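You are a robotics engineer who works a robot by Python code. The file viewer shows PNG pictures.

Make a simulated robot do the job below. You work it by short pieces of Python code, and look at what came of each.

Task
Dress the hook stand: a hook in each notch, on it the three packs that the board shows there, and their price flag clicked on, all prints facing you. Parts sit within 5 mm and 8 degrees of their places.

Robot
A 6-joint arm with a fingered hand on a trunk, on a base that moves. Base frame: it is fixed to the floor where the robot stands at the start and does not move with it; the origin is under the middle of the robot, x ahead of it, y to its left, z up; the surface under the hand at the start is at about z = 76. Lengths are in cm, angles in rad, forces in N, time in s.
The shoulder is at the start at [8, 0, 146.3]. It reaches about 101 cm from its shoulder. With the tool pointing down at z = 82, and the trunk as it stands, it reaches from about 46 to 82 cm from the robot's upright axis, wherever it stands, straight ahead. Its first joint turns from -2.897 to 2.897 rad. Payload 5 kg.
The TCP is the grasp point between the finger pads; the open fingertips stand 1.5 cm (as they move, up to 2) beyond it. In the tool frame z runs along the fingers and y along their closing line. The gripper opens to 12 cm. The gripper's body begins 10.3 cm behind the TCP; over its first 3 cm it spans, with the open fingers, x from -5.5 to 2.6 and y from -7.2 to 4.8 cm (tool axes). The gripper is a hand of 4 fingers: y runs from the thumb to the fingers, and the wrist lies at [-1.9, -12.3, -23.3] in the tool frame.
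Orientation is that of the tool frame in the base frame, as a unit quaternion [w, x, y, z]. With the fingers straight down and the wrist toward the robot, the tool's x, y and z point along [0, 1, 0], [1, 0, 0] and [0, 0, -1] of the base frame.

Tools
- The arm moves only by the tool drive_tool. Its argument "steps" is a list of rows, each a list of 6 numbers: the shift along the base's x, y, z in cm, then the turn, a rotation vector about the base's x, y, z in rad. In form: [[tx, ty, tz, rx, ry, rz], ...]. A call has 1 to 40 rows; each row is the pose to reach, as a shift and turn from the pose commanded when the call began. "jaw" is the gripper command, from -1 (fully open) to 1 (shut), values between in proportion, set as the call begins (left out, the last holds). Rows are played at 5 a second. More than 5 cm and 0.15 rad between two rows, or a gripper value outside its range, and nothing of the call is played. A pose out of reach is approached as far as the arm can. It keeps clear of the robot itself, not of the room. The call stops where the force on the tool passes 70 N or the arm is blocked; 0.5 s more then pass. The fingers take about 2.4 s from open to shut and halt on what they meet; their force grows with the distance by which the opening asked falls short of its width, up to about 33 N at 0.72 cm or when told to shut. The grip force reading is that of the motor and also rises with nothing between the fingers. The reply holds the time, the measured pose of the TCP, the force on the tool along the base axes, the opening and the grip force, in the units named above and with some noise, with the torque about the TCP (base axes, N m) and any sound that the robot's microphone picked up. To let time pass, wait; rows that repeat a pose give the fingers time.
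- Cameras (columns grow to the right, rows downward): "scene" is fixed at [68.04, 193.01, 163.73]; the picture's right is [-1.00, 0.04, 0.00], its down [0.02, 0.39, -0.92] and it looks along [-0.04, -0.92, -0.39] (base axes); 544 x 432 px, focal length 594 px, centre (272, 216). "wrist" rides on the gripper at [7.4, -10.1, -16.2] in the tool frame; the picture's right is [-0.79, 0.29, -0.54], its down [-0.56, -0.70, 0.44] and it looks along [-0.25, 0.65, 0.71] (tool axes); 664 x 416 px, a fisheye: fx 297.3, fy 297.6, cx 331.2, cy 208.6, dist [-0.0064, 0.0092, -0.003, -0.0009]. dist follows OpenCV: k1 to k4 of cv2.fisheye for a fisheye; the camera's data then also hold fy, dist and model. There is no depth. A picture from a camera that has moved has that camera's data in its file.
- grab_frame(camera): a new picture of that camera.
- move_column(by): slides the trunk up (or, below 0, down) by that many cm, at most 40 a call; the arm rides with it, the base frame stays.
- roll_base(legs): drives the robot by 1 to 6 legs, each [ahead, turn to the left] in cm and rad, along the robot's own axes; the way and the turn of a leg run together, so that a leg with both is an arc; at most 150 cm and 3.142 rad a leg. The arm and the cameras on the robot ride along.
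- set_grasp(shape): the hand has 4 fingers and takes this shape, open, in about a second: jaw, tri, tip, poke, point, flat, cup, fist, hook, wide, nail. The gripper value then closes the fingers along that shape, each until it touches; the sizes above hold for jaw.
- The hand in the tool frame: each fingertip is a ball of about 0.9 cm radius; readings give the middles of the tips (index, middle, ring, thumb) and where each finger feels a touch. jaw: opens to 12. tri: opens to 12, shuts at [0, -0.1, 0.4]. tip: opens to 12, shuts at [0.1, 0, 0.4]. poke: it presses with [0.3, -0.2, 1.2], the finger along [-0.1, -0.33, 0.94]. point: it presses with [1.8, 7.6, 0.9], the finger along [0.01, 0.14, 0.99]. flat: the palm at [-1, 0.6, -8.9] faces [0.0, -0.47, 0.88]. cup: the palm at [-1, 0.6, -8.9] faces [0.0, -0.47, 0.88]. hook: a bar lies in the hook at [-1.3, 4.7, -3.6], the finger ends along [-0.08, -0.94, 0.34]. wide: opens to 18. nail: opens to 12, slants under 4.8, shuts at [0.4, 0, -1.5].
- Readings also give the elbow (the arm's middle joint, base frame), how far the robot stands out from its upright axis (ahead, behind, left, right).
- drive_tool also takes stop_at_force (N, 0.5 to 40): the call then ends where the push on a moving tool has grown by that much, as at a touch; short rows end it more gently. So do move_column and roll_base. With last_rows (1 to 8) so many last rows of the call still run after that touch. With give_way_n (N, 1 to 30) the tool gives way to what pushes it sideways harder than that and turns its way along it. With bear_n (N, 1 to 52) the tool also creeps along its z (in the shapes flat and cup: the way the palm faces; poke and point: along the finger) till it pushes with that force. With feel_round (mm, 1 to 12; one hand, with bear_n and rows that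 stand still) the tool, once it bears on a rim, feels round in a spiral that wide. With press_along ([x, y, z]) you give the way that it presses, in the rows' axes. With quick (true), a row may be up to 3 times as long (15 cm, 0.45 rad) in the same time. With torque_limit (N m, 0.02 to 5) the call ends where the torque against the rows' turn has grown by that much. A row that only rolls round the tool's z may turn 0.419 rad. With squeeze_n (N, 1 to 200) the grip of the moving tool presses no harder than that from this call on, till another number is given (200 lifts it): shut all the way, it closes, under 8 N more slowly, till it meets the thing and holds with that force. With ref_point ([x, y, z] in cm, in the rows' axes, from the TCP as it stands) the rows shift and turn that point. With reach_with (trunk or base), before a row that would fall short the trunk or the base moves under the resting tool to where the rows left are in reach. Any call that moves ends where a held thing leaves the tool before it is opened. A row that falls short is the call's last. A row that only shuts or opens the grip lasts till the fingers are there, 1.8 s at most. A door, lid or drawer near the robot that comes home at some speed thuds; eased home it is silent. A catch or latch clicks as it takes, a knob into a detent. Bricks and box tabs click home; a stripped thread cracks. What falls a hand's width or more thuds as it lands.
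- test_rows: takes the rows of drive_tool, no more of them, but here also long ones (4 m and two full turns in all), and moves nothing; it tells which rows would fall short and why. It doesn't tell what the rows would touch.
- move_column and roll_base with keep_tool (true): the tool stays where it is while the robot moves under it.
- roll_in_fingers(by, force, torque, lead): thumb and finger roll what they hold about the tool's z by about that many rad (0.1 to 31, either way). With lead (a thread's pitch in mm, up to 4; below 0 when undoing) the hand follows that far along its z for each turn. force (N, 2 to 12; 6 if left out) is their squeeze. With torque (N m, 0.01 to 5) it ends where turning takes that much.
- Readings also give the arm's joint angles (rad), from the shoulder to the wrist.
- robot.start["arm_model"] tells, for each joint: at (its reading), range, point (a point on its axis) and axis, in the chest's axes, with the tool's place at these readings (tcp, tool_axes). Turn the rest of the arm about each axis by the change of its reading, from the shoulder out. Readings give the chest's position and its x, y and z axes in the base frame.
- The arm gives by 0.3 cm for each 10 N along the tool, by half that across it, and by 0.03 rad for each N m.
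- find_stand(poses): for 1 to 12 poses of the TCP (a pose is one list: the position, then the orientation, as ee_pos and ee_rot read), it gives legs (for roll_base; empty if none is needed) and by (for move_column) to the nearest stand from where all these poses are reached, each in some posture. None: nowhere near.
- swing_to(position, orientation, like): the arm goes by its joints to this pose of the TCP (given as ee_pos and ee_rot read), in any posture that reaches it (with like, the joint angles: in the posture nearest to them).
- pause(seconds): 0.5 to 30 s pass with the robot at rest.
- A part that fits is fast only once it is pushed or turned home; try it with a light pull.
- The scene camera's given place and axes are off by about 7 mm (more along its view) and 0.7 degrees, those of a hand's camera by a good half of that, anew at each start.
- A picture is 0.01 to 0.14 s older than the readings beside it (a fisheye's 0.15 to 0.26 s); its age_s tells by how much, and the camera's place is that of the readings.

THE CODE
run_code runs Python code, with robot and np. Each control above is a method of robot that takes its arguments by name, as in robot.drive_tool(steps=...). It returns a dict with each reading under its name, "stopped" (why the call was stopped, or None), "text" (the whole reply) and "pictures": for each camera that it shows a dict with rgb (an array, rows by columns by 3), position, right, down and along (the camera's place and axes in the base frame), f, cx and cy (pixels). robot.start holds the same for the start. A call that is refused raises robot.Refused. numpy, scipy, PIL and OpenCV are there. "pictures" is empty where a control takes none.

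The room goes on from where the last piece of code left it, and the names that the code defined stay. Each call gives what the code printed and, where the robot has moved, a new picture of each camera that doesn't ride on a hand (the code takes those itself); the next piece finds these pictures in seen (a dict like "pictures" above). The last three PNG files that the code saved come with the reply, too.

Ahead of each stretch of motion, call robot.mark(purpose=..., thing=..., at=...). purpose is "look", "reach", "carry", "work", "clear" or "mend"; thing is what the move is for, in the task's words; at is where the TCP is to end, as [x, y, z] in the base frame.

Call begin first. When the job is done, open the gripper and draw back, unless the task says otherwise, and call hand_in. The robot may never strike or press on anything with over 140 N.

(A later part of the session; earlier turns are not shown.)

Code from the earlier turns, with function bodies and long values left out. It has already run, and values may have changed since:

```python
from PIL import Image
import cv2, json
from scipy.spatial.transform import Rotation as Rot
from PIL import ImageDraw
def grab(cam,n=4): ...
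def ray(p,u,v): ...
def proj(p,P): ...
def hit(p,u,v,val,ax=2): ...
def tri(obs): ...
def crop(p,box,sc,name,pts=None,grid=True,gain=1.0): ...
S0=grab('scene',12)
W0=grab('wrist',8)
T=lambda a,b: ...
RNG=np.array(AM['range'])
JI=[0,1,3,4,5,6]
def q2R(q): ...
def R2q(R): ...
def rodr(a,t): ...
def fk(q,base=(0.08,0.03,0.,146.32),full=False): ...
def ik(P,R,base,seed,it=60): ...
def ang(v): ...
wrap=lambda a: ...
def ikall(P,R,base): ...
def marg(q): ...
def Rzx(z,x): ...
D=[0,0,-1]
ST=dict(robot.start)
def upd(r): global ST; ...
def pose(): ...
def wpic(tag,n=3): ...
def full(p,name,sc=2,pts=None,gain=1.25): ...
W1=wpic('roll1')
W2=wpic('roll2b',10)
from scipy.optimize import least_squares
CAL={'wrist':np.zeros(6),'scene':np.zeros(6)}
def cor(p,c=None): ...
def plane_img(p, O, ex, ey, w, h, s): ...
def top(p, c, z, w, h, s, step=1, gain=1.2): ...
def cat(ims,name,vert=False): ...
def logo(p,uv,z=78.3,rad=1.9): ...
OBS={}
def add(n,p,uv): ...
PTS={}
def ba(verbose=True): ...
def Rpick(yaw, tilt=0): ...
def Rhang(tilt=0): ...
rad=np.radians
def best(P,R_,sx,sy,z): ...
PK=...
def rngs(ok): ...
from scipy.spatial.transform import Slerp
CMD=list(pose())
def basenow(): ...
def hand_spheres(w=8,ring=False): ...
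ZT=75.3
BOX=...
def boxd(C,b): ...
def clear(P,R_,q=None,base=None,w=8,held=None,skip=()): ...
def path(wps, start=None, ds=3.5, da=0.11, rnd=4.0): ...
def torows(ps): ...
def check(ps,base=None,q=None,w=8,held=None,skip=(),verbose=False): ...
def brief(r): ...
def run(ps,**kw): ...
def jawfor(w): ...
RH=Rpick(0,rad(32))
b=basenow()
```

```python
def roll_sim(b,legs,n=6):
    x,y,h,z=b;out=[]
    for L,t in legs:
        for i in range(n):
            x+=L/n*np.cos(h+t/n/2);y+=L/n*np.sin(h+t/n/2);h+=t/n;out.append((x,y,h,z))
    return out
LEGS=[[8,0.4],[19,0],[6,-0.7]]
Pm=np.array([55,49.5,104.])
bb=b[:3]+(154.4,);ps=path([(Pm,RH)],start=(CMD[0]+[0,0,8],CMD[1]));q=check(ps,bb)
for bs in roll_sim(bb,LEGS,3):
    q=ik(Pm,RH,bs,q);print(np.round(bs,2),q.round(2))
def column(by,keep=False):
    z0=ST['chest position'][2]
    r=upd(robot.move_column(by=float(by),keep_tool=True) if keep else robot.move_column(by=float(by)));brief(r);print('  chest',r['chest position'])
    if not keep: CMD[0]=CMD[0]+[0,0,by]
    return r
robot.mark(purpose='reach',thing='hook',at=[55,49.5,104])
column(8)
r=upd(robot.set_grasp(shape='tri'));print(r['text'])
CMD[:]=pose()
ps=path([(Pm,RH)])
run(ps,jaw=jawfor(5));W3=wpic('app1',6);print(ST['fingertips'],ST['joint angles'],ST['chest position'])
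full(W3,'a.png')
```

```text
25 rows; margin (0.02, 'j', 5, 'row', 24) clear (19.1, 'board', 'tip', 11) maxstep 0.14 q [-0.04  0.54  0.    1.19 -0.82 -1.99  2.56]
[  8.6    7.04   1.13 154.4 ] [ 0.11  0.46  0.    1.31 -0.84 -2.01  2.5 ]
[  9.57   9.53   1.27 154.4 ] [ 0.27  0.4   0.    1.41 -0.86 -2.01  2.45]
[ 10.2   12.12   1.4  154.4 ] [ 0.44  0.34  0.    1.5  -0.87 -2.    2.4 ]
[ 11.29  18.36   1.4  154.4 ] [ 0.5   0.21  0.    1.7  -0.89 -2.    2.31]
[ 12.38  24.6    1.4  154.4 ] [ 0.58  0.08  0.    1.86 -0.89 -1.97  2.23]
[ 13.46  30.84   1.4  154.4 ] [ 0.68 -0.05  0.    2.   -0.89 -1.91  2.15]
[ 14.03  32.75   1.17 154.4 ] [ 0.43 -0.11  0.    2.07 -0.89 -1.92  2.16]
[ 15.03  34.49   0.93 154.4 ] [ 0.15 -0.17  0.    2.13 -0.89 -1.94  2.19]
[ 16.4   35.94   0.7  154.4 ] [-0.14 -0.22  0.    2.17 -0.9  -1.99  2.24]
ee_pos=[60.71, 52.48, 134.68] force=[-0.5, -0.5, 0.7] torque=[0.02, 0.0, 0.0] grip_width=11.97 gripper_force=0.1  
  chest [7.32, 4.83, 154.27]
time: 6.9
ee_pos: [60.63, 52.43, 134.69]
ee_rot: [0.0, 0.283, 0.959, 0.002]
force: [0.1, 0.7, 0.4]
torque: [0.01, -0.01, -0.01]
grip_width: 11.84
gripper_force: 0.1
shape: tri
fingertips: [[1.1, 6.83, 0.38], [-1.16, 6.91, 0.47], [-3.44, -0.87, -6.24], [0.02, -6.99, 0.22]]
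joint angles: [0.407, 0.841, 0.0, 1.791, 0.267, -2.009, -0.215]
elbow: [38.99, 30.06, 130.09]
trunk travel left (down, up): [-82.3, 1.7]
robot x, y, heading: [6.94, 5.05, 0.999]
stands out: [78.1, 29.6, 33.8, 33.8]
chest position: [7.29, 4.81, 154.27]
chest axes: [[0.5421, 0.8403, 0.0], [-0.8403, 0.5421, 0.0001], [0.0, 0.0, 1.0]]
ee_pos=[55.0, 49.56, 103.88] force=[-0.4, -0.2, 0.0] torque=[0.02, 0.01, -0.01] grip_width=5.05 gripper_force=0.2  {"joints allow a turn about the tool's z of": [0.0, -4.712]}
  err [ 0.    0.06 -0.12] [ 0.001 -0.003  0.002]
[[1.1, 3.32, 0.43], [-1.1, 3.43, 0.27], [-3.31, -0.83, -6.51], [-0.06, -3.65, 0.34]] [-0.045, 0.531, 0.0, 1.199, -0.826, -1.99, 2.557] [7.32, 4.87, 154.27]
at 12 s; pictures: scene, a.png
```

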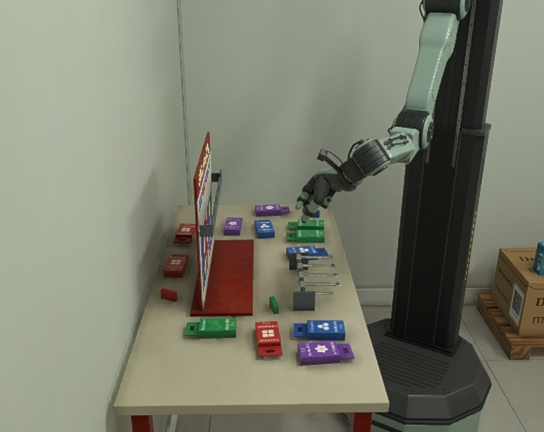

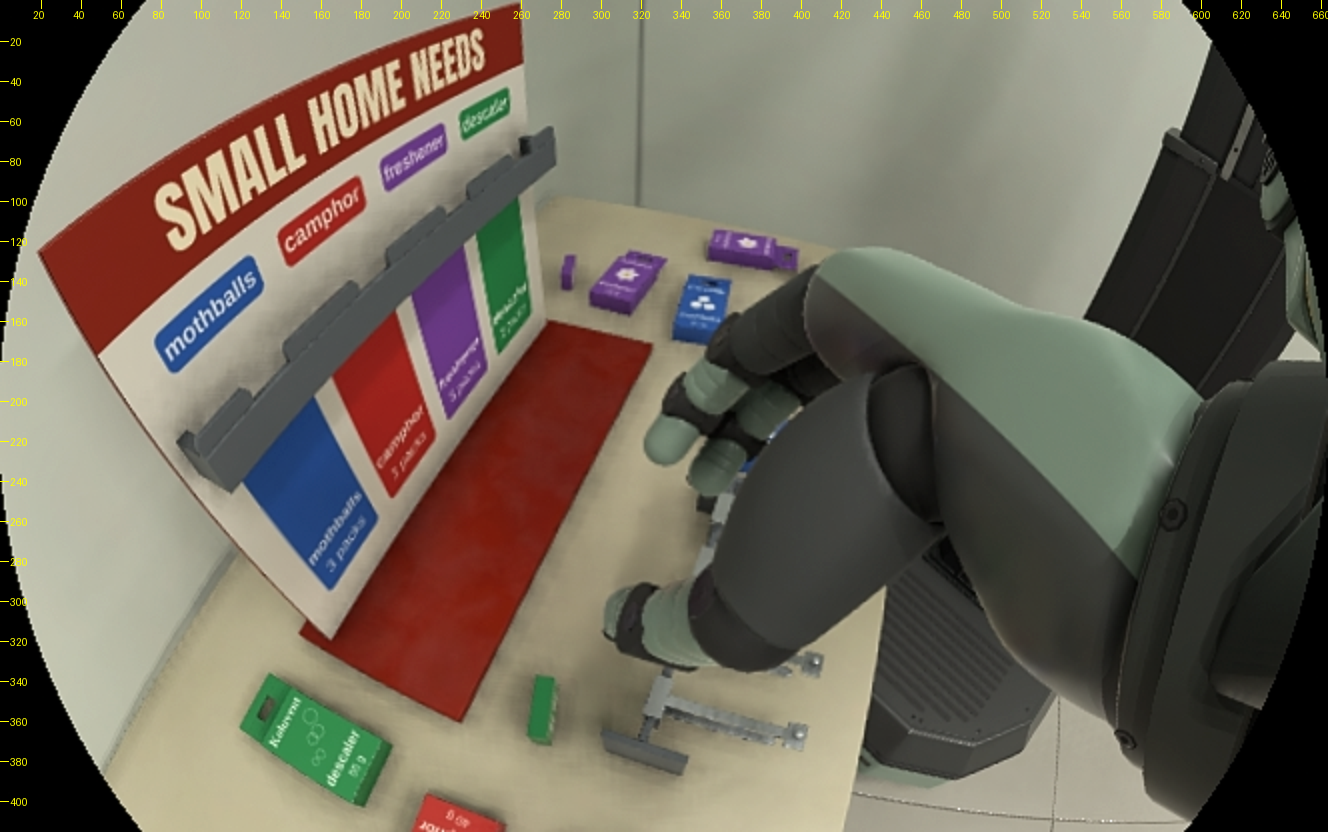

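```python
Pm=np.array([52,49.5,91.]);ps=path([(Pm,RH)]);q=check(ps)
ok=True
for bs in roll_sim(basenow(),LEGS,3):
    q=ik(Pm,RH,bs,q);print(np.round(bs,2),q.round(2));ok&=marg(q)>0.03 and q[3]>.3
if ok:
    robot.mark(purpose='reach',thing='hook',at=Pm.tolist())
    run(ps);W4=wpic('app2',5)
    r=upd(robot.roll_base(legs=LEGS,keep_tool=True));print(r['text'])
    W5=wpic('app3',6);full(W5,'a.png')
```

```text
5 rows; margin (0.04, 'j', 5, 'row', 0) clear (7.5, 'rack', 'tip', 4) maxstep 0.13 q [-0.09  0.55  0.    0.78 -0.73 -1.73  2.88]
[  8.61   7.2    1.13 154.27] [ 0.06  0.45  0.    0.95 -0.74 -1.78  2.82]
[  9.58   9.69   1.26 154.27] [ 0.22  0.37  0.    1.08 -0.76 -1.79  2.76]
[ 10.22  12.28   1.4  154.27] [ 0.39  0.3   0.    1.18 -0.77 -1.79  2.71]
[ 11.31  18.51   1.4  154.27] [ 0.45  0.14  0.    1.4  -0.79 -1.8   2.63]
[ 12.4   24.75   1.4  154.27] [ 0.52  0.    0.    1.57 -0.81 -1.76  2.56]
[ 13.49  30.99   1.4  154.27] [ 0.62 -0.13  0.    1.71 -0.82 -1.7   2.49]
[ 14.06  32.91   1.16 154.27] [ 0.36 -0.19  0.    1.76 -0.82 -1.71  2.5 ]
[ 15.06  34.64   0.93 154.27] [ 0.08 -0.25  0.    1.81 -0.81 -1.74  2.54]
[ 16.43  36.1    0.7  154.27] [-0.23 -0.3   0.    1.85 -0.8  -1.79  2.6 ]
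ee_pos=[51.85, 49.55, 90.87] force=[-0.1, 0.3, 0.8] torque=[0.01, 0.0, 0.04] grip_width=5.05 gripper_force=0.1  {"joints allow a turn about the tool's z of": [0.175, -2.269]}
  err [-0.15  0.05 -0.13] [ 0.002 -0.003  0.007]
time: 26.9
ee_pos: [51.95, 49.72, 90.9]
ee_rot: [-0.002, 0.962, 0.002, 0.274]
force: [-0.8, -0.5, 0.1]
torque: [0.0, 0.0, 0.0]
grip_width: 5.05
gripper_force: 0.0
shape: tri
fingertips: [[1.1, 3.32, 0.43], [-1.1, 3.43, 0.27], [-3.31, -0.83, -6.51], [-0.06, -3.65, 0.34]]
joint angles: [-0.117, -0.274, 0.0, 1.829, -0.798, -1.773, 2.588]
elbow: [16.96, 34.94, 113.89]
trunk travel left (down, up): [-82.3, 1.7]
robot x, y, heading: [15.88, 35.38, 0.797]
stands out: [43.4, 29.6, 33.8, 33.8]
chest position: [15.87, 35.23, 154.35]
chest axes: [[0.7027, 0.7115, -0.0003], [-0.7115, 0.7027, 0.0], [0.0002, 0.0002, 1.0]]
cut short: leg 3
at 27 s; pictures: scene, a.png
```

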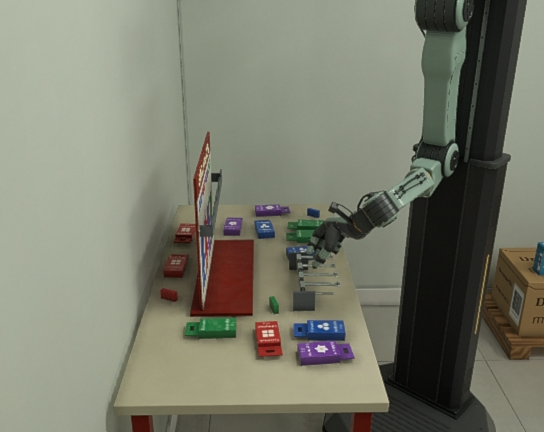

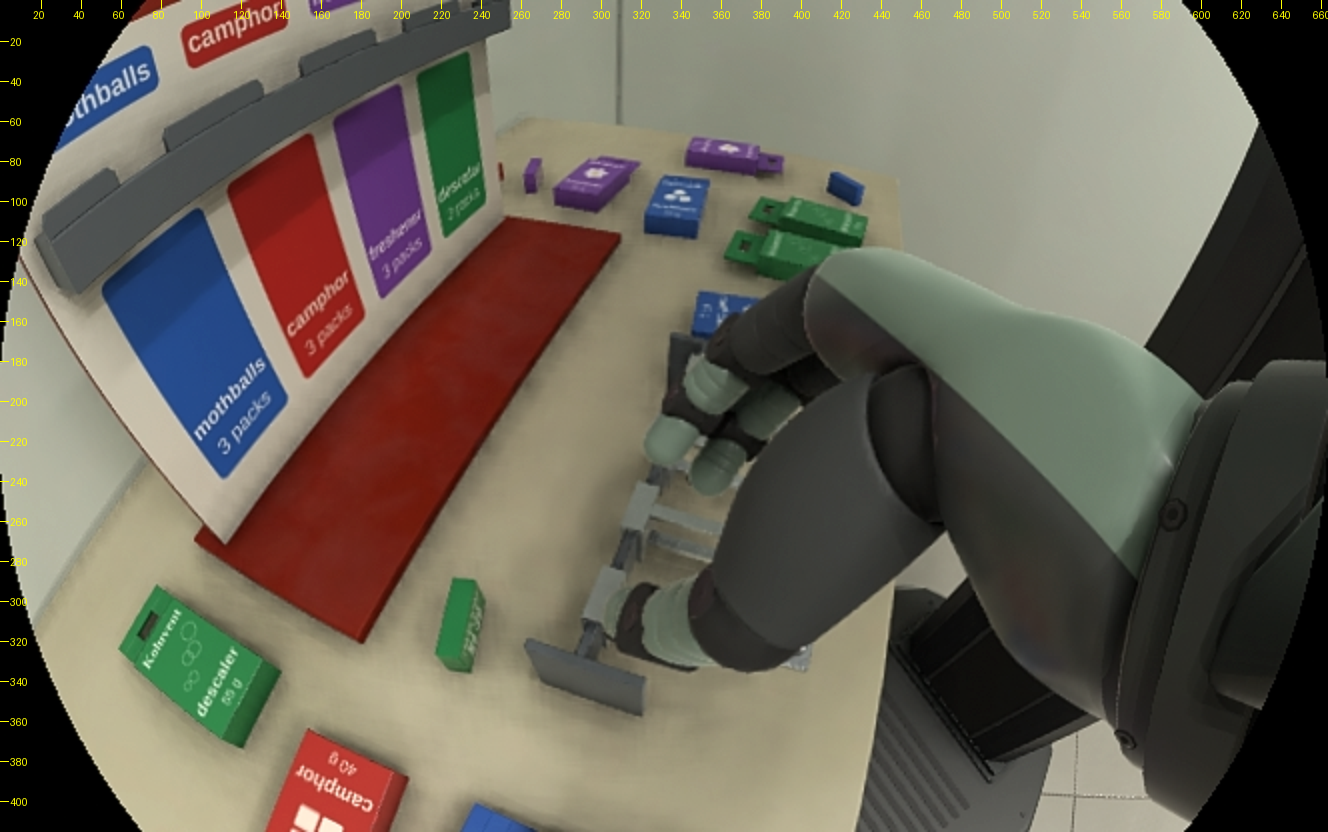

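```python
CMD[:]=pose()
crop(W3,(80,55,290,255),6,'a.png',gain=1.6)
crop(W3,(255,320,425,400),7,'b.png',gain=1.4)
crop(W5,(205,225,365,365),8,'c.png',gain=1.4)
```

```text
at 27 s; pictures: a.png, b.png, c.png
```

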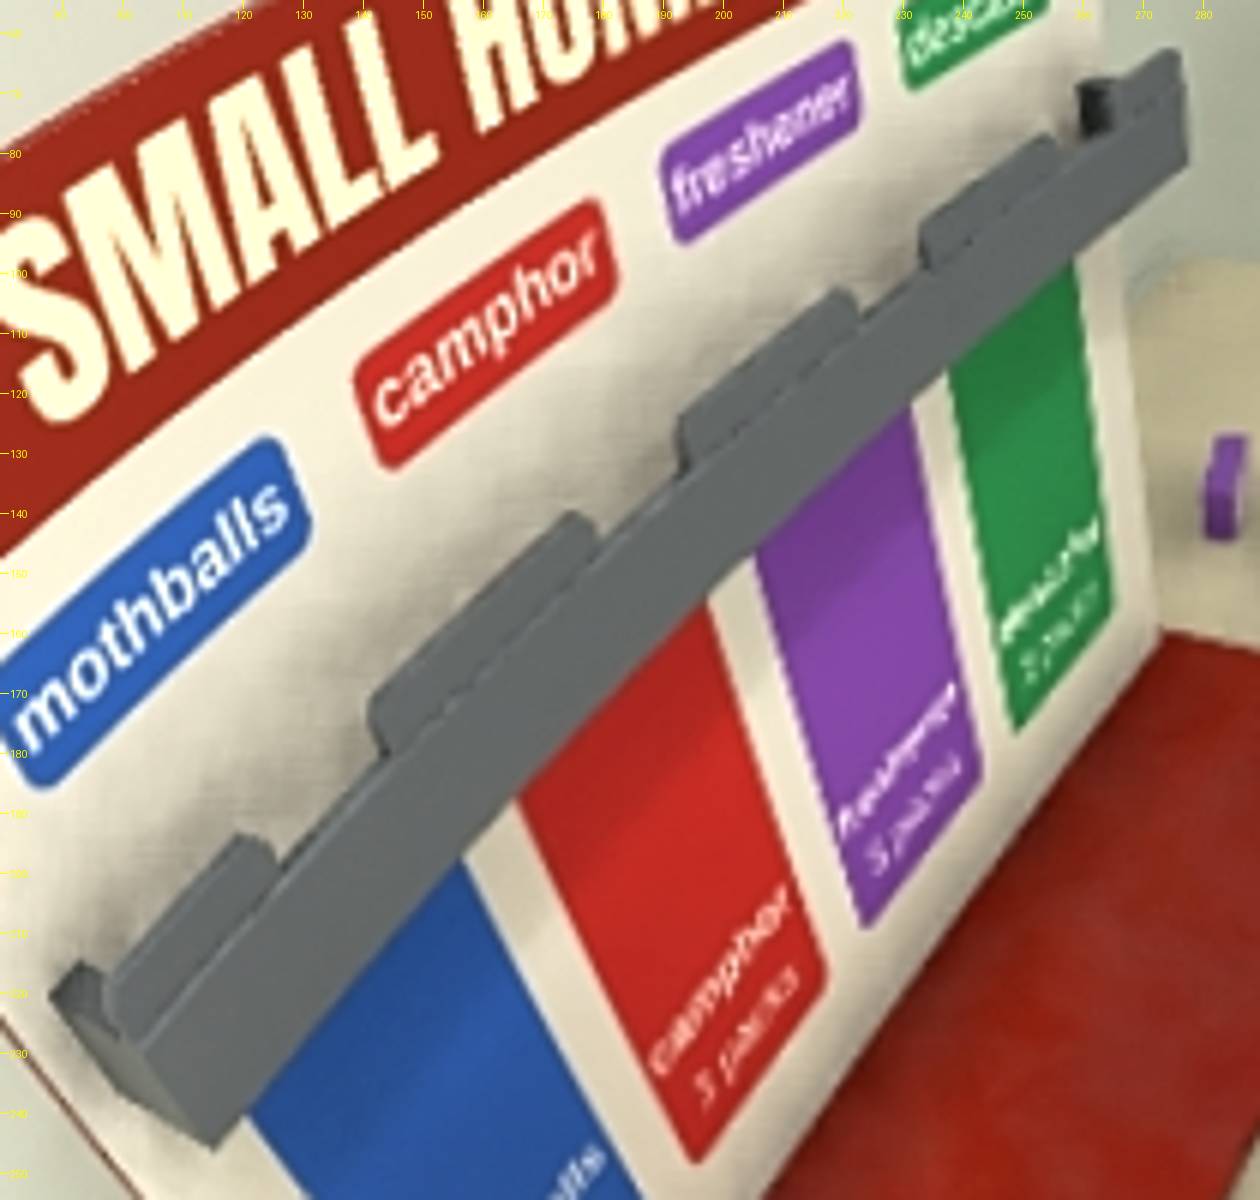

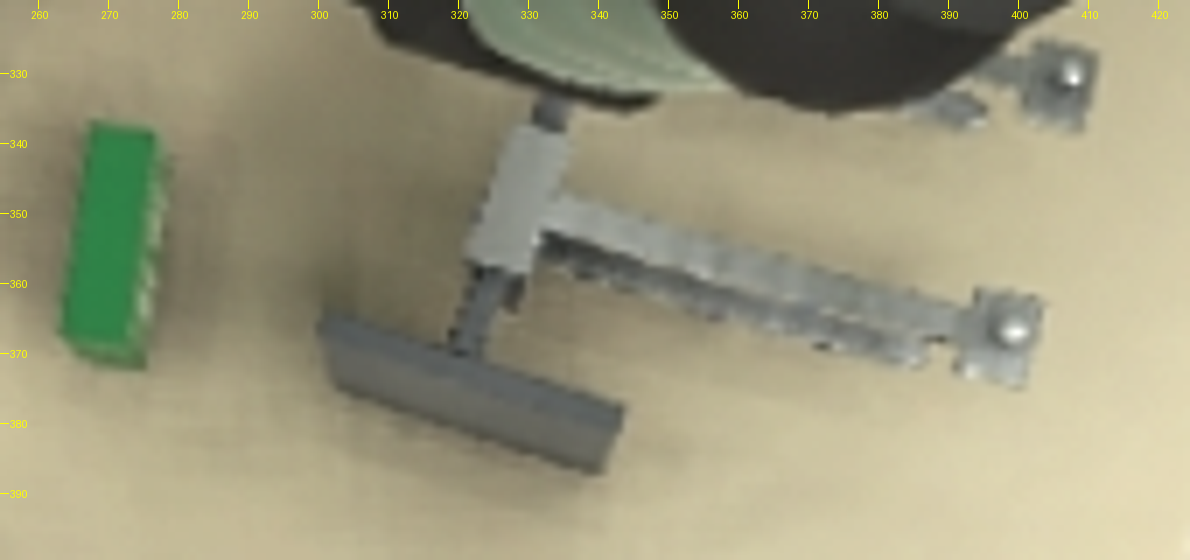

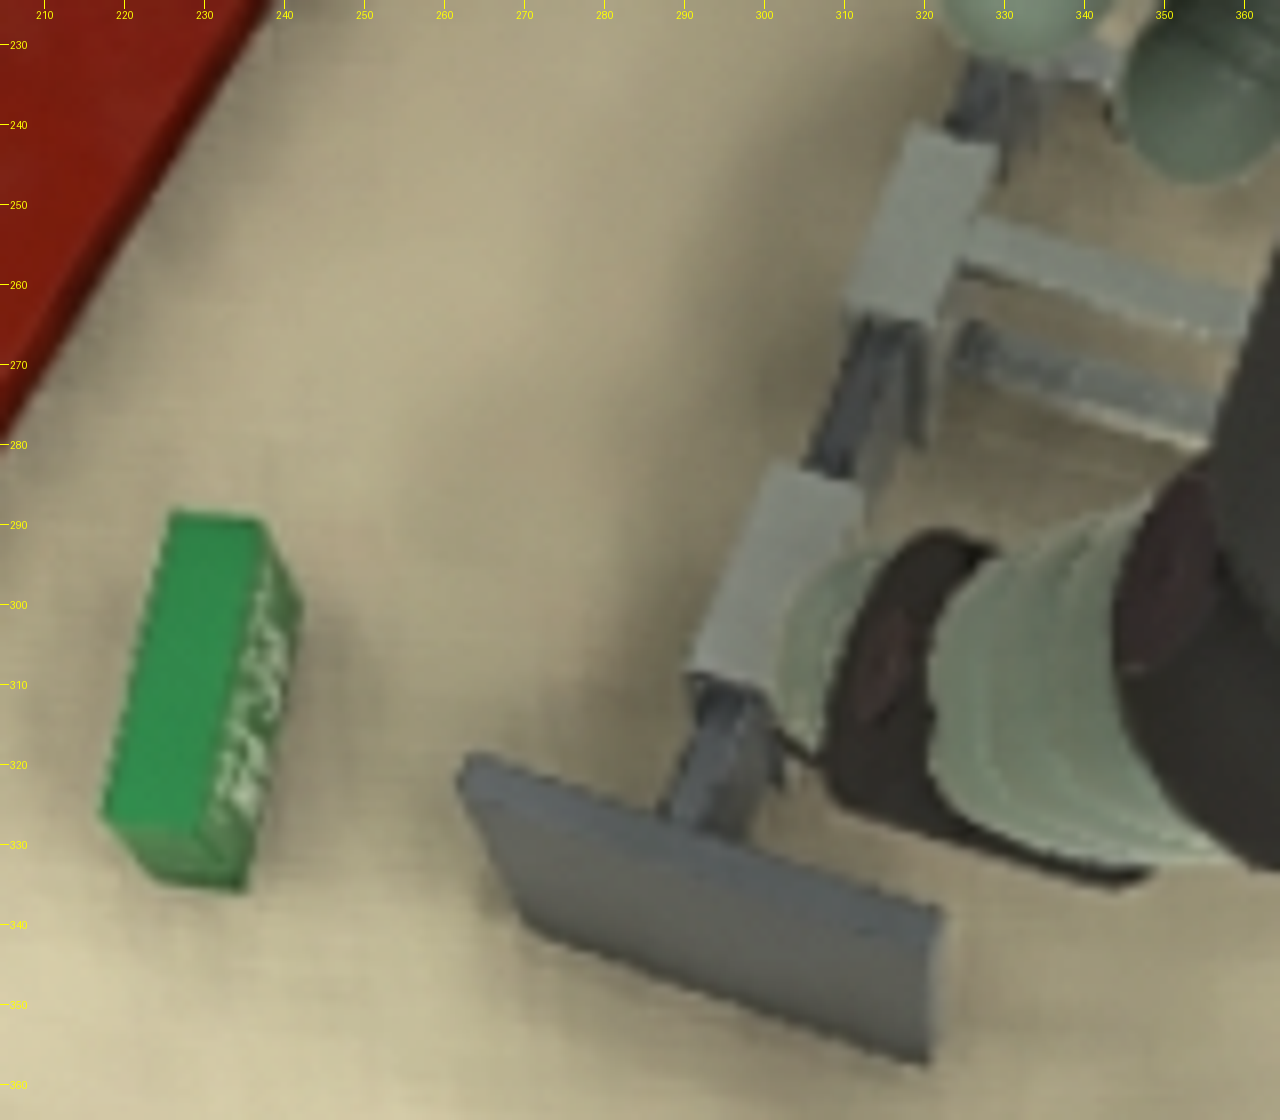

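```python
for n,p,uv in [('pA',W3,(313.5,136.5)),('pB',W3,(373.5,121)),('bB',W3,(351.5,151)),('pA',W5,(297.5,86.5)),('pB',W5,(362,73.5)),('bB',W5,(339,97.5))]:
    add(n,p,logo(cor(p),uv,77.7))
for n,L in {'rk_ob':[(W5,(261.3,322)),(W3,(299.7,367)),(W1,(73,205)),(S0,(292.6,292)),(W2,(196,325.3))],
 'rk_of':[(W5,(321.3,342.5)),(W3,(342.5,381)),(W1,(49.3,214.5)),(S0,(314.6,292)),(W2,(166,325.5))],
 'rk_bb':[(W5,(270,340)),(W3,(302.3,375)),(S0,(292.7,310.3))],'rk_bf':[(W5,(320.6,357.6)),(W3,(340.3,387.3)),(S0,(314.3,310.3))],
 'sad1':[(W3,(328.9,348)),(W5,(301.4,296))],'sad2':[(W5,(319.9,252.4))],'pin1':[(W3,(398.2,367.3))],'pin2':[(W3,(406.3,331.3))],
 'gflag':[(W5,(227.1,307.8)),(W3,(269.9,352.9)),(W2,(217.3,331.4)),(W1,(97.2,206.6))],
 'boardTL':[(W3,(19.5,126.5))],'baseFR':[(W3,(325.7,171.7)),(W5,(309.7,116.7))]}.items():
    for p,uv in L:add(n,p,uv)
def label(p,y,z=108.6,x=82.5):
    c=np.array([x,y,z])
    for i in range(4):
        im,P=plane_img(p,c,[0,-1,0],[0,0,-1],9.6,4.4,12);h=cv2.cvtColor(im,cv2.COLOR_RGB2HSV)[...,1].astype(float)
        th=(np.percentile(h,15)+np.percentile(h,85))/2;m=(h>th).astype(np.uint8)
        cs,_=cv2.findContours(m,cv2.RETR_EXTERNAL,cv2.CHAIN_APPROX_NONE);cs=[k for k in cs if k[:,0,1].min()>0 or cv2.contourArea(k)>1500]
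        m2=np.zeros_like(m);cv2.fillPoly(m2,[cv2.convexHull(np.vstack([k for k in cs if cv2.contourArea(k)>60]))],1)
        c=P[m2>0].mean(0)
    return proj(p,c),c
def front(p,c,x,w,h,s,step=1,gain=1.4):
    im,P=plane_img(p,[x,c[0],c[1]],[0,-1,0],[0,0,-1],w,h,s)
    im=Image.fromarray(np.clip(im*gain,0,255).astype(np.uint8));d=ImageDraw.Draw(im,'RGBA')
    for y in np.arange(np.ceil((c[0]-w/2)/step)*step,c[0]+w/2,step):
        u=(c[0]+w/2-y)*s;d.line([(u,0),(u,h*s)],fill=(255,255,0,50));d.text((u-6,0),'%g'%y,fill='yellow')
    for z in np.arange(np.ceil((c[1]-h/2)/step)*step,c[1]+h/2,step):
        v=(c[1]+h/2-z)*s;d.line([(0,v),(w*s,v)],fill=(255,255,0,50));d.text((0,v-5),'%g'%z,fill='yellow')
    return im
ba()
cat([front(cor(p),(32,108),82.5,46,12,28) for p in (W0,W1,W3)],'a.png',True)
```

```text
wrist [ 0.006 -0.004  0.     0.063  0.229 -1.   ] sd [0.002 0.002 0.002 0.173 0.308 0.461]
scene [-0.006 -0.009 -0.001  0.653 -0.655 -0.495] sd [0.003 0.002 0.003 0.515 0.59  0.418]
pA [75.66 -1.46 78.85] [0.14 0.18 0.66] [0.1, 0.4, 0.3, 3.8, 0.8]
pB [ 62.29 -15.92  78.88] [0.12 0.19 0.69] [0.6, 0.3, 4.3, 0.8]
bB [64.52  1.26 78.83] [0.13 0.17 0.66] [0.5, 0.3, 3.8, 0.8]
rA [91.89  3.72 79.06] [0.19 0.21 0.67] [0.0, 0.0]
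bA [52.18 20.47 78.61] [0.14 0.14 0.72] [0.4, 0.4]
pC [51.91 73.98 78.49] [0.21 0.12 0.62] [0.3, 0.3, 0.0]
bC [50.2  64.35 78.49] [0.19 0.1  0.62] [0.1, 0.3, 0.2]
rB [64.68 67.17 78.56] [0.21 0.12 0.62] [0.3, 0.3, 0.1]
pin1 [45.02 49.47 82.48] [0.15 0.08 0.64] [0.3, 0.2, 0.5, 0.8]
pin2 [44.96 43.94 82.49] [0.15 0.09 0.64] [0.5, 0.3, 0.4, 1.2]
pin3 [44.97 38.34 82.51] [0.14 0.08 0.64] [0.3, 0.2, 0.1]
pin4 [44.86 32.82 82.62] [0.15 0.11 0.64] [0.1, 0.2]
sad1 [54.72 49.32 82.81] [0.16 0.08 0.62] [0.1, 0.4, 0.1, 1.0, 0.8]
sad2 [54.69 43.81 82.8 ] [0.15 0.09 0.6 ] [0.3, 0.3, 0.1]
sad3 [54.64 38.33 82.59] [0.18 0.11 0.72] [0.6, 0.5]
baseFR [68.37  9.42 77.33] [0.14 0.15 0.66] [0.4, 0.4, 0.4, 3.2, 1.1]
baseFL [68.52 55.48 77.21] [0.21 0.12 0.63] [0.5, 0.2, 0.7]
tabBR [ 97.72 -24.75  76.87] [0.22 0.28 0.73] [0.3, 0.4, 0.9]
tabFL [38.85 90.53 75.64] [0.22 0.16 0.63] [0.1, 0.1]
tabBL [98.82 89.88 76.06] [0.33 0.22 0.63] [0.7, 0.5, 0.6]
boardTR [ 81.75  10.23 115.72] [0.2  0.21 0.59] [0.1, 0.1]
boardTL [ 82.11  53.79 115.33] [0.22 0.18 0.55] [2.7, 0.2, 1.0]
rk_ob [57.53 53.07 82.19] [0.17 0.08 0.63] [1.4, 0.3, 0.8, 0.5, 0.9]
rk_of [51.51 53.18 82.19] [0.16 0.07 0.64] [2.6, 1.3, 0.7, 0.8, 0.3]
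rk_bb [57.52 52.99 76.21] [0.18 0.13 0.65] [0.8, 0.7, 0.2]
rk_bf [51.55 53.04 76.1 ] [0.17 0.18 0.66] [1.0, 1.1, 0.2]
gflag [62.64 52.05 79.3 ] [0.19 0.08 0.63] [0.3, 0.2, 0.5, 0.3]
at 27 s; pictures: a.png
```

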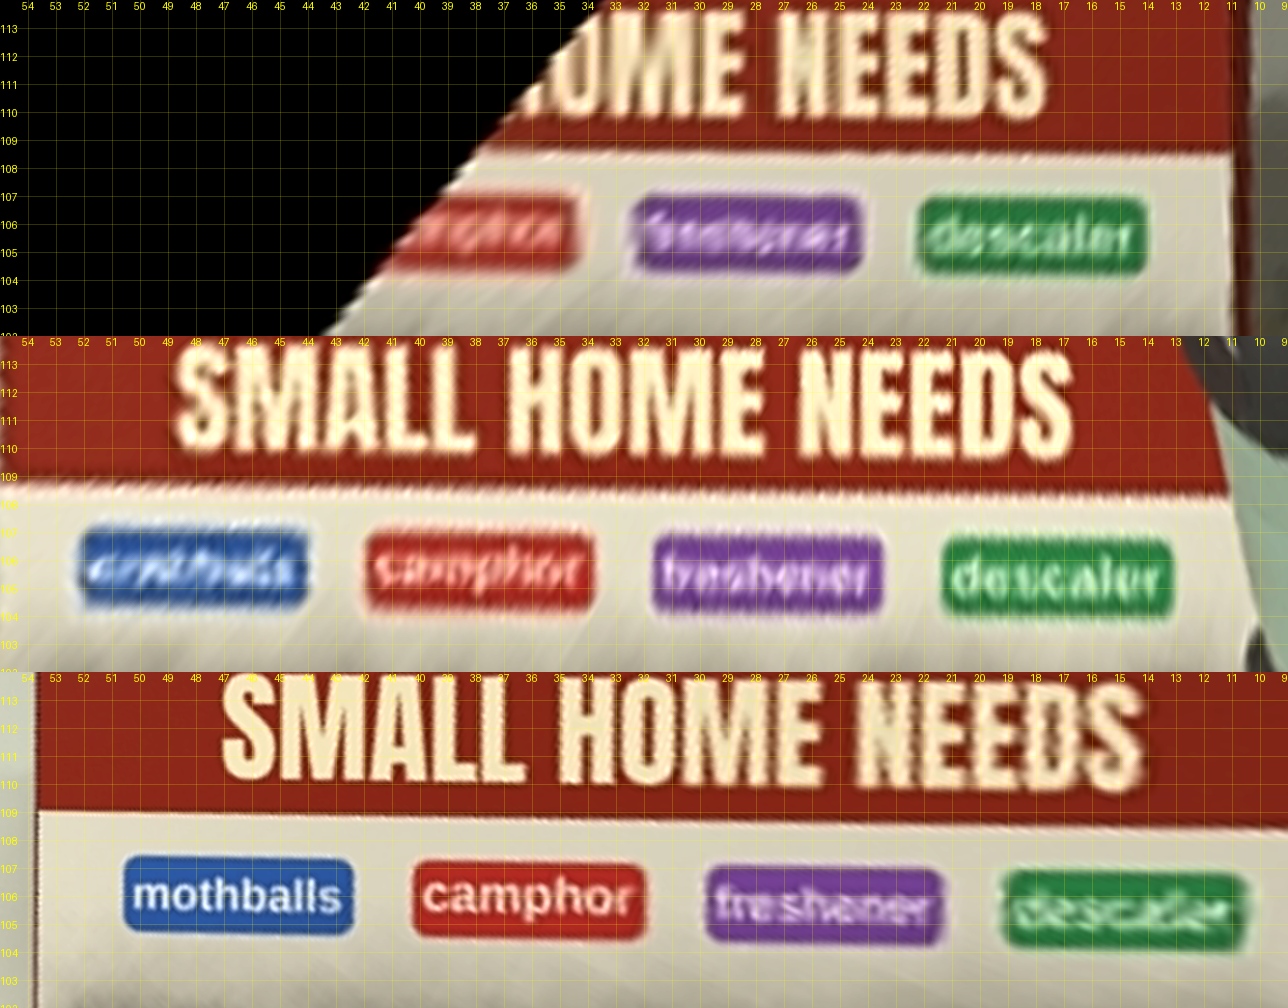

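```python
for i in range(5):
    r=robot.grab_frame(camera='wrist');p=r['pictures']['wrist']
    g=lambda a:cv2.cvtColor(a,cv2.COLOR_RGB2GRAY).astype(np.float32)[20:200,100:300]
    print(r['taken'],p['age_s'],p['position'],p['along'],p['right'],cv2.phaseCorrelate(g(p['rgb']),g(W5['rgb']))[0])
print(W5['position'],W5['along'],W5['right'])
print(W4['position'],W4['along'],W4['right'],cv2.phaseCorrelate(g(W4['rgb']),g(W5['rgb']))[0])
for W in (W0,W1,W2,W3,W4,W5):
    Rc=np.array([W['right'],W['down'],W['along']]).T
    print(W['tag'],W['R'].T@(W['position']-W['P']),Rot.from_matrix(W['R'].T@Rc).as_rotvec())
for n in ('pA','pB','baseFR','boardTL','rk_of','gflag','pin1','sad1'):
    print(n,[(p.get('tag','S'),(proj(cor(p),PTS[n])-uv).round(1).tolist()) for p,uv in OBS[n]])
```

```text
0.196 [ 49.66  59.81 108.41] [ 0.165 -0.65  -0.742] [-0.955 -0.293  0.044] (-0.010551999413635826, 0.009448556935154784)
 0.196 [ 49.66  59.81 108.41] [ 0.165 -0.65  -0.742] [-0.955 -0.293  0.044] (-0.010124391096454133, 0.004383668209243297)
 0.196 [ 49.66  59.81 108.41] [ 0.165 -0.65  -0.742] [-0.955 -0.293  0.044] (-0.0048423834818152045, 0.015575686059051463)
 0.196 [ 49.66  59.81 108.41] [ 0.165 -0.65  -0.742] [-0.955 -0.293  0.044] (0.003552309239452711, 0.0010916454107814388)
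 0.196 [ 49.66  59.81 108.41] [ 0.165 -0.65  -0.742] [-0.955 -0.293  0.044] (-0.018987421980199315, -0.0015083277574774456)
[ 49.66  59.81 108.41] [ 0.165 -0.65  -0.742] [-0.955 -0.293  0.044]
[ 49.57  59.71 108.45] [ 0.171 -0.652 -0.739] [-0.956 -0.292  0.036] (-0.24190866739202477, -2.672230307640177)
start [  7.385  -9.905 -16.037] [-0.614  0.837  2.453]
roll1 [  7.338 -10.182 -16.043] [-0.609  0.836  2.455]
roll2b [  7.472 -10.307 -15.966] [-0.607  0.84   2.451]
app1 [  7.506 -10.04  -16.101] [-0.608  0.84   2.455]
app2 [  7.474 -10.214 -16.04 ] [-0.608  0.843  2.455]
app3 [  7.308 -10.149 -16.039] [-0.608  0.839  2.454]
pA [('S', [0.1, 0.1]), ('start', [-0.3, 0.3]), ('roll1', [0.3, -0.2]), ('app1', [-3.4, -1.8]), ('app3', [0.6, 0.5])]
pB [('S', [-0.6, -0.0]), ('start', [-0.2, 0.2]), ('app1', [-3.3, -2.7]), ('app3', [0.5, 0.6])]
baseFR [('S', [-0.4, 0.2]), ('start', [-0.4, -0.2]), ('roll1', [-0.0, 0.4]), ('app1', [-2.7, -1.7]), ('app3', [0.8, 0.8])]
boardTL [('roll1', [-0.2, 2.7]), ('S', [-0.0, 0.2]), ('app1', [-0.9, -0.4])]
rk_of [('app3', [-0.5, 2.5]), ('app1', [1.3, -0.1]), ('roll1', [0.7, -0.0]), ('S', [0.3, -0.7]), ('roll2b', [0.2, 0.3])]
gflag [('app3', [-0.2, 0.1]), ('app1', [0.2, 0.0]), ('roll2b', [0.5, 0.1]), ('roll1', [-0.3, 0.1])]
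pin1 [('roll2b', [-0.2, -0.2]), ('roll1', [0.1, -0.2]), ('S', [-0.1, 0.5]), ('app1', [0.1, -0.8])]
sad1 [('roll2b', [-0.1, 0.0]), ('roll1', [0.3, -0.2]), ('S', [0.0, -0.1]), ('app1', [0.0, -1.0]), ('app3', [0.1, 0.8])]
at 27 s; pictures: none, as the robot has not moved
```

```python
def still(tag,n=4,t=0.5):
    r=upd(robot.pause(seconds=t));p=wpic(tag,n);p['still']=True;print(tag,'pos',r['ee_pos'],'F',r['force'],'T',r['torque'],'w',r['grip_width']);return p
W6=still('app4',6)
print(W6['position'],W6['along'],W6['right'],W6['R'].T@(W6['position']-W6['P']),cv2.phaseCorrelate(g(W6['rgb']),g(W5['rgb']))[0])
W0['still']=True
def cor(p,c=None,e=None):
    raw=p.get('raw',p);k='wrist' if 'dist' in raw else 'scene'
    if c is None:c=CAL[k]
    if e is None:e=raw.get('e',np.zeros(6))
    c=c+e
    if 'Rc' not in raw:
        U,_,Vt=np.linalg.svd(np.array([raw['right'],raw['down'],raw['along']]).T);raw['Rc']=U@Vt
    Rc=raw['Rc'];Rn=Rc@Rot.from_rotvec(c[:3]).as_matrix()
    q=dict(raw);q['raw']=raw;q['position']=raw['position']+Rc@c[3:];q['right'],q['down'],q['along']=Rn.T
    return q
PRI={}   # name -> (axis, value, sd)
def ba(verbose=True):
    names=[n for n in OBS if len(OBS[n])>1]
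    X0=[tri([(cor(p),*uv) for p,uv in OBS[n]])[0] for n in names]
    pics={id(p):p for n in names for p,_ in OBS[n]};wk=[k for k,p in pics.items() if 'dist' in p];o0=12+6*len(wk)
    def res(x):
        E={k:x[12+6*i:18+6*i] for i,k in enumerate(wk)}
        C={k:cor(p,x[:6],E[k]) if 'dist' in p else cor(p,x[6:12]) for k,p in pics.items()}
        r=[x[:3]/0.007,x[3:6]/0.3,x[6:9]/0.010,x[9:12]/np.array([.6,.6,1.0])]
        for k in wk:
            s=(0.001,0.04) if pics[k].get('still') else (0.004,0.2) if pics[k]['tag']!='app1' else (0.01,0.5)
            r+=[E[k][:3]/s[0],E[k][3:]/s[1]]
        rr=[]
        for i,n in enumerate(names):
            X=x[o0+3*i:o0+3+3*i]
            if n in PRI: r.append([(X[PRI[n][0]]-PRI[n][1])/PRI[n][2]])
            for p,uv in OBS[n]: rr.append((proj(C[id(p)],X)-uv)/(0.4 if 'dist' not in p else 0.45))
        rr=np.concatenate(rr);rr=np.sign(rr)*np.sqrt(2*(np.sqrt(1+rr**2)-1))
        return np.concatenate(r+[rr])
    o=least_squares(res,np.r_[CAL['wrist'],CAL['scene'],np.ravel([pics[k].get('e',np.zeros(6)) for k in wk]),np.ravel(X0)],x_scale='jac',max_nfev=25)
    CAL['wrist']=o.x[:6];CAL['scene']=o.x[6:12]
    sd=np.sqrt(np.diag(np.linalg.inv(o.jac.T@o.jac)))
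    print('wrist',CAL['wrist'].round(4),'sd',sd[:6]);print('scene',CAL['scene'].round(4),'sd',sd[6:12])
    for i,k in enumerate(wk): pics[k]['e']=o.x[12+6*i:18+6*i];print(pics[k]['tag'],pics[k]['e'])
    for i,n in enumerate(names):
        PTS[n]=o.x[o0+3*i:o0+3+3*i]
        if verbose:print(n,PTS[n].round(2),sd[o0+3*i:o0+3+3*i].round(2),[float(np.round(np.linalg.norm(proj(cor(p),PTS[n])-uv),1)) for p,uv in OBS[n]])
def transfer(src,dst,names=None):
    for n in list(OBS):
        if names and n not in names: continue
        for p,uv in list(OBS[n]):
            if p is src:
                a=cv2.cvtColor(src['rgb'],cv2.COLOR_RGB2GRAY);b_=cv2.cvtColor(dst['rgb'],cv2.COLOR_RGB2GRAY)
                u,s,e=cv2.calcOpticalFlowPyrLK(a,b_,np.float32([[uv]]),None,winSize=(15,15),maxLevel=1);add(n,dst,u[0,0])
transfer(W5,W6)
for n,y in (('l1',47.3),('l2',37.3),('l3',27.3),('l4',17)):
    for p in (W0,W1,W3):
        if p is W0 and y>30: continue
        uv,c=label(cor(p),y,105.7,82.3);add(n,p,uv)
ba()
```

```text
app4 pos [51.94, 49.73, 90.92] F [-0.8, 0.3, -0.3] T [0.01, 0.01, 0.04] w 5.05
[ 49.64  59.82 108.43] [ 0.166 -0.649 -0.742] [-0.955 -0.293  0.043] [  7.299 -10.149 -16.044] (-0.007548920932151759, 0.6285494868140091)
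wrist [ 0.001 -0.002  0.001 -0.105  0.498 -0.313] sd [0.002 0.002 0.002 0.153 0.186 0.241]
scene [-0.006 -0.007 -0.004  0.041 -0.035 -0.144] sd [0.002 0.002 0.003 0.397 0.414 0.532]
start [ 0.    -0.     0.    -0.    -0.002 -0.007]
roll1 [ 0.002 -0.001 -0.003  0.029  0.139  0.135]
app1 [ 0.009 -0.01  -0.015  0.045 -0.075 -0.132]
app3 [ 0.001  0.001  0.001 -0.039  0.02   0.044]
app4 [-0.     0.     0.    -0.001  0.002 -0.005]
roll2b [-0.002 -0.003 -0.002 -0.014  0.088 -0.005]
pA [75.91 -1.88 77.89] [0.12 0.19 0.39] [0.1, 0.1, 0.1, 0.1, 0.1, 0.1]
pB [ 62.43 -16.29  77.95] [0.15 0.22 0.4 ] [0.4, 0.1, 0.2, 0.0, 0.2]
bB [64.7   0.92 77.91] [0.12 0.18 0.38] [0.3, 0.1, 0.1, 0.0, 0.1]
rA [92.15  3.32 78.03] [0.16 0.2  0.41] [0.0, 0.0]
bA [52.44 20.07 78.01] [0.14 0.17 0.5 ] [0.1, 0.1]
pC [52.18 73.56 77.5 ] [0.18 0.19 0.35] [0.2, 0.2, 0.1]
bC [50.45 63.94 77.53] [0.17 0.17 0.36] [0.0, 0.1, 0.1]
rB [64.97 66.74 77.56] [0.16 0.17 0.35] [0.2, 0.2, 0.0]
pin1 [45.22 49.01 81.68] [0.15 0.14 0.35] [0.2, 0.4, 0.1, 0.3]
pin2 [45.19 43.49 81.69] [0.14 0.14 0.35] [0.1, 0.2, 0.0, 0.1]
pin3 [45.19 37.94 81.61] [0.15 0.15 0.36] [0.1, 0.2, 0.1]
pin4 [45.14 32.44 81.72] [0.16 0.16 0.37] [0.0, 0.0]
sad1 [54.98 48.99 81.75] [0.13 0.13 0.34] [0.4, 0.2, 0.4, 0.3, 0.2, 1.5]
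sad2 [54.91 43.45 81.64] [0.13 0.13 0.34] [0.3, 0.2, 0.1, 0.3]
sad3 [54.89 37.9  81.75] [0.14 0.15 0.43] [0.2, 0.2]
baseFR [68.63  9.04 76.43] [0.11 0.16 0.37] [0.5, 0.4, 0.5, 0.1, 0.0, 0.2]
baseFL [68.83 55.03 76.23] [0.16 0.15 0.36] [0.3, 0.1, 0.9]
tabBR [ 98.05 -25.34  75.8 ] [0.21 0.3  0.48] [0.2, 0.3, 0.6]
tabFL [39.05 90.1  74.63] [0.23 0.28 0.37] [0.2, 0.4]
tabBL [99.15 89.44 74.89] [0.25 0.23 0.38] [0.4, 0.4, 0.5]
boardTR [ 82.09   9.98 114.81] [0.16 0.17 0.32] [0.2, 0.1]
boardTL [ 82.51  53.92 114.61] [0.14 0.13 0.29] [0.2, 0.3, 0.1]
rk_ob [57.78 52.71 81.19] [0.13 0.13 0.35] [0.1, 0.1, 0.6, 0.3, 0.6, 0.3]
rk_of [51.74 52.76 81.26] [0.14 0.14 0.35] [0.2, 0.7, 0.4, 0.8, 0.4, 0.3]
rk_bb [57.72 52.73 75.29] [0.14 0.14 0.37] [0.2, 0.1, 0.0, 0.3]
rk_bf [51.73 52.76 75.19] [0.14 0.14 0.38] [0.1, 0.2, 0.0, 0.1]
gflag [62.98 51.71 78.16] [0.14 0.12 0.37] [0.6, 0.2, 0.8, 0.3, 0.6]
l1 [ 82.2   46.95 105.79] [0.14 0.12 0.31] [0.0, 0.0]
l2 [ 82.17  36.97 105.77] [0.13 0.12 0.31] [0.1, 0.1]
l3 [ 82.14  26.93 105.74] [0.13 0.13 0.32] [0.3, 0.2, 0.1]
l4 [ 82.07  16.92 105.75] [0.13 0.14 0.32] [0.2, 0.1, 0.1]
at 27 s; pictures: scene
```

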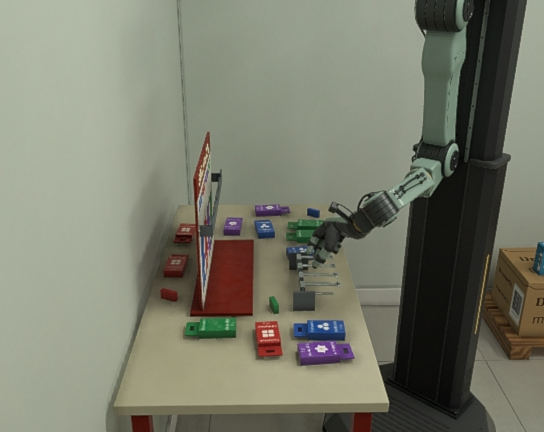

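```python
import inspect
LEV=[(['pA','pB','bB','rA','bA','pC','bC','rB'],0.03),(['pin1','pin2','pin3','pin4'],.03),(['sad1','sad2','sad3'],.03),(['baseFR','baseFL'],.03),(['tabBR','tabFL','tabBL','rk_bb','rk_bf'],.1),(['l1','l2','l3','l4'],.02),(['boardTR','boardTL'],.05)]
TIPOBS=[]
def ba(verbose=True):
    names=[n for n in OBS if len(OBS[n])>1]
    X0=[tri([(cor(p),*uv) for p,uv in OBS[n]])[0] for n in names]
    pics={id(p):p for n in names for p,_ in OBS[n]};wk=[k for k,p in pics.items() if 'dist' in p];o0=12+6*len(wk)
    def res(x):
        E={k:x[12+6*i:18+6*i] for i,k in enumerate(wk)}
        C={k:cor(p,x[:6],E[k]) if 'dist' in p else cor(p,x[6:12]) for k,p in pics.items()}
        r=[x[:3]/0.007,x[3:6]/0.3,x[6:9]/0.010,x[9:12]/np.array([.6,.6,1.0])]
        for k in wk:
            s=(0.001,0.04) if pics[k].get('still') else (0.004,0.2) if pics[k]['tag']!='app1' else (0.012,0.5)
            r+=[E[k][:3]/s[0],E[k][3:]/s[1]]
        rr=[];XX=dict(zip(names,x[o0:].reshape(-1,3)))
        for grp,s in LEV:
            z=np.array([XX[n][2] for n in grp if n in XX]);r.append((z-z.mean())/s)
        for p,X,uv,s in TIPOBS: r.append((proj(cor(p,x[:6],np.zeros(6)),X)-uv)/s)
        for n,X in XX.items():
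            if n in PRI: r.append([(X[PRI[n][0]]-PRI[n][1])/PRI[n][2]])
            for p,uv in OBS[n]: rr.append((proj(C[id(p)],X)-uv)/(0.4 if 'dist' not in p else 0.45))
        rr=np.concatenate(rr);rr=np.sign(rr)*np.sqrt(2*(np.sqrt(1+rr**2)-1))
        return np.concatenate(r+[rr])
    o=least_squares(res,np.r_[CAL['wrist'],CAL['scene'],np.ravel([pics[k].get('e',np.zeros(6)) for k in wk]),np.ravel(X0)],x_scale='jac',max_nfev=25)
    CAL['wrist']=o.x[:6];CAL['scene']=o.x[6:12]
    sd=np.sqrt(np.diag(np.linalg.inv(o.jac.T@o.jac)))
    print('wrist',CAL['wrist'].round(4),'sd',sd[:6]);print('scene',CAL['scene'].round(4),'sd',sd[6:12],'cost',o.cost,len(o.fun)-len(o.x))
    for i,k in enumerate(wk): pics[k]['e']=o.x[12+6*i:18+6*i];print(pics[k]['tag'],pics[k]['e'])
    for i,n in enumerate(names):
        PTS[n]=o.x[o0+3*i:o0+3+3*i]
        if verbose is True or n in verbose:print(n,PTS[n].round(2),sd[o0+3*i:o0+3+3*i].round(2),[float(np.round(np.linalg.norm(proj(cor(p),PTS[n])-uv),1)) for p,uv in OBS[n]])
ba(['pA','pin1','sad1','sad2','rk_bb','tabFL','l1','l4','boardTL'])
def ballpts(p,C,r=0.9,n=24):
    d=C-p['position'];d/=np.linalg.norm(d);a=np.cross(d,[0,0,1]);a/=np.linalg.norm(a);b=np.cross(d,a)
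    return [C+r*(np.cos(t)*a+np.sin(t)*b) for t in np.linspace(0,2*np.pi,n,endpoint=False)]
c=cor(W6);pp=[]
for t in W6['tips'][[0,1,3]]: pp+=ballpts(c,W6['P']+W6['R']@t)
crop(c,(290,190,390,330),8,'a.png',pts=pp,gain=1.4)
S2=grab('scene',10);c=cor(S2);pp=[]
for t in W6['tips'][[0,1,3]]: pp+=ballpts(c,W6['P']+W6['R']@t,n=10)
crop(c,(280,195,370,300),11,'b.png',pts=pp,gain=1.4)
```

```text
wrist [ 0.    -0.002  0.003 -0.091  0.642 -0.243] sd [0.002 0.002 0.002 0.139 0.179 0.235]
scene [-0.01  -0.006 -0.006 -0.097 -0.582 -0.058] sd [0.001 0.002 0.002 0.391 0.332 0.522] cost 35.60129001693836 157
start [ 0.    -0.    -0.    -0.003  0.001 -0.006]
roll1 [ 0.004 -0.002 -0.001  0.055  0.143  0.157]
app1 [ 0.008 -0.01  -0.015  0.072 -0.12  -0.181]
app3 [ 0.     0.001  0.001 -0.044  0.006  0.039]
app4 [-0.001  0.     0.    -0.001  0.004 -0.003]
roll2b [ 0.001 -0.003 -0.001  0.041  0.022 -0.057]
pA [75.87 -1.87 77.59] [0.12 0.18 0.34] [0.2, 0.0, 0.1, 0.1, 0.1, 0.1]
pin1 [45.2  49.15 81.61] [0.14 0.13 0.34] [0.1, 0.4, 0.2, 0.3]
sad1 [54.97 49.11 81.58] [0.12 0.12 0.33] [0.3, 0.2, 0.8, 0.4, 0.3, 1.4]
sad2 [54.87 43.6  81.57] [0.12 0.12 0.33] [0.4, 0.1, 0.0, 0.4]
tabFL [39.06 90.32 74.96] [0.21 0.27 0.36] [0.3, 0.8]
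boardTL [ 82.59  53.94 114.52] [0.14 0.12 0.28] [0.3, 0.4, 0.1]
rk_bb [57.72 52.83 75.09] [0.13 0.12 0.36] [0.3, 0.1, 0.5, 0.2]
l1 [ 82.29  46.95 105.62] [0.14 0.12 0.29] [0.2, 0.2]
l4 [ 82.05  16.88 105.61] [0.12 0.13 0.3 ] [0.2, 0.1, 0.3]
at 27 s; pictures: a.png, b.png
```

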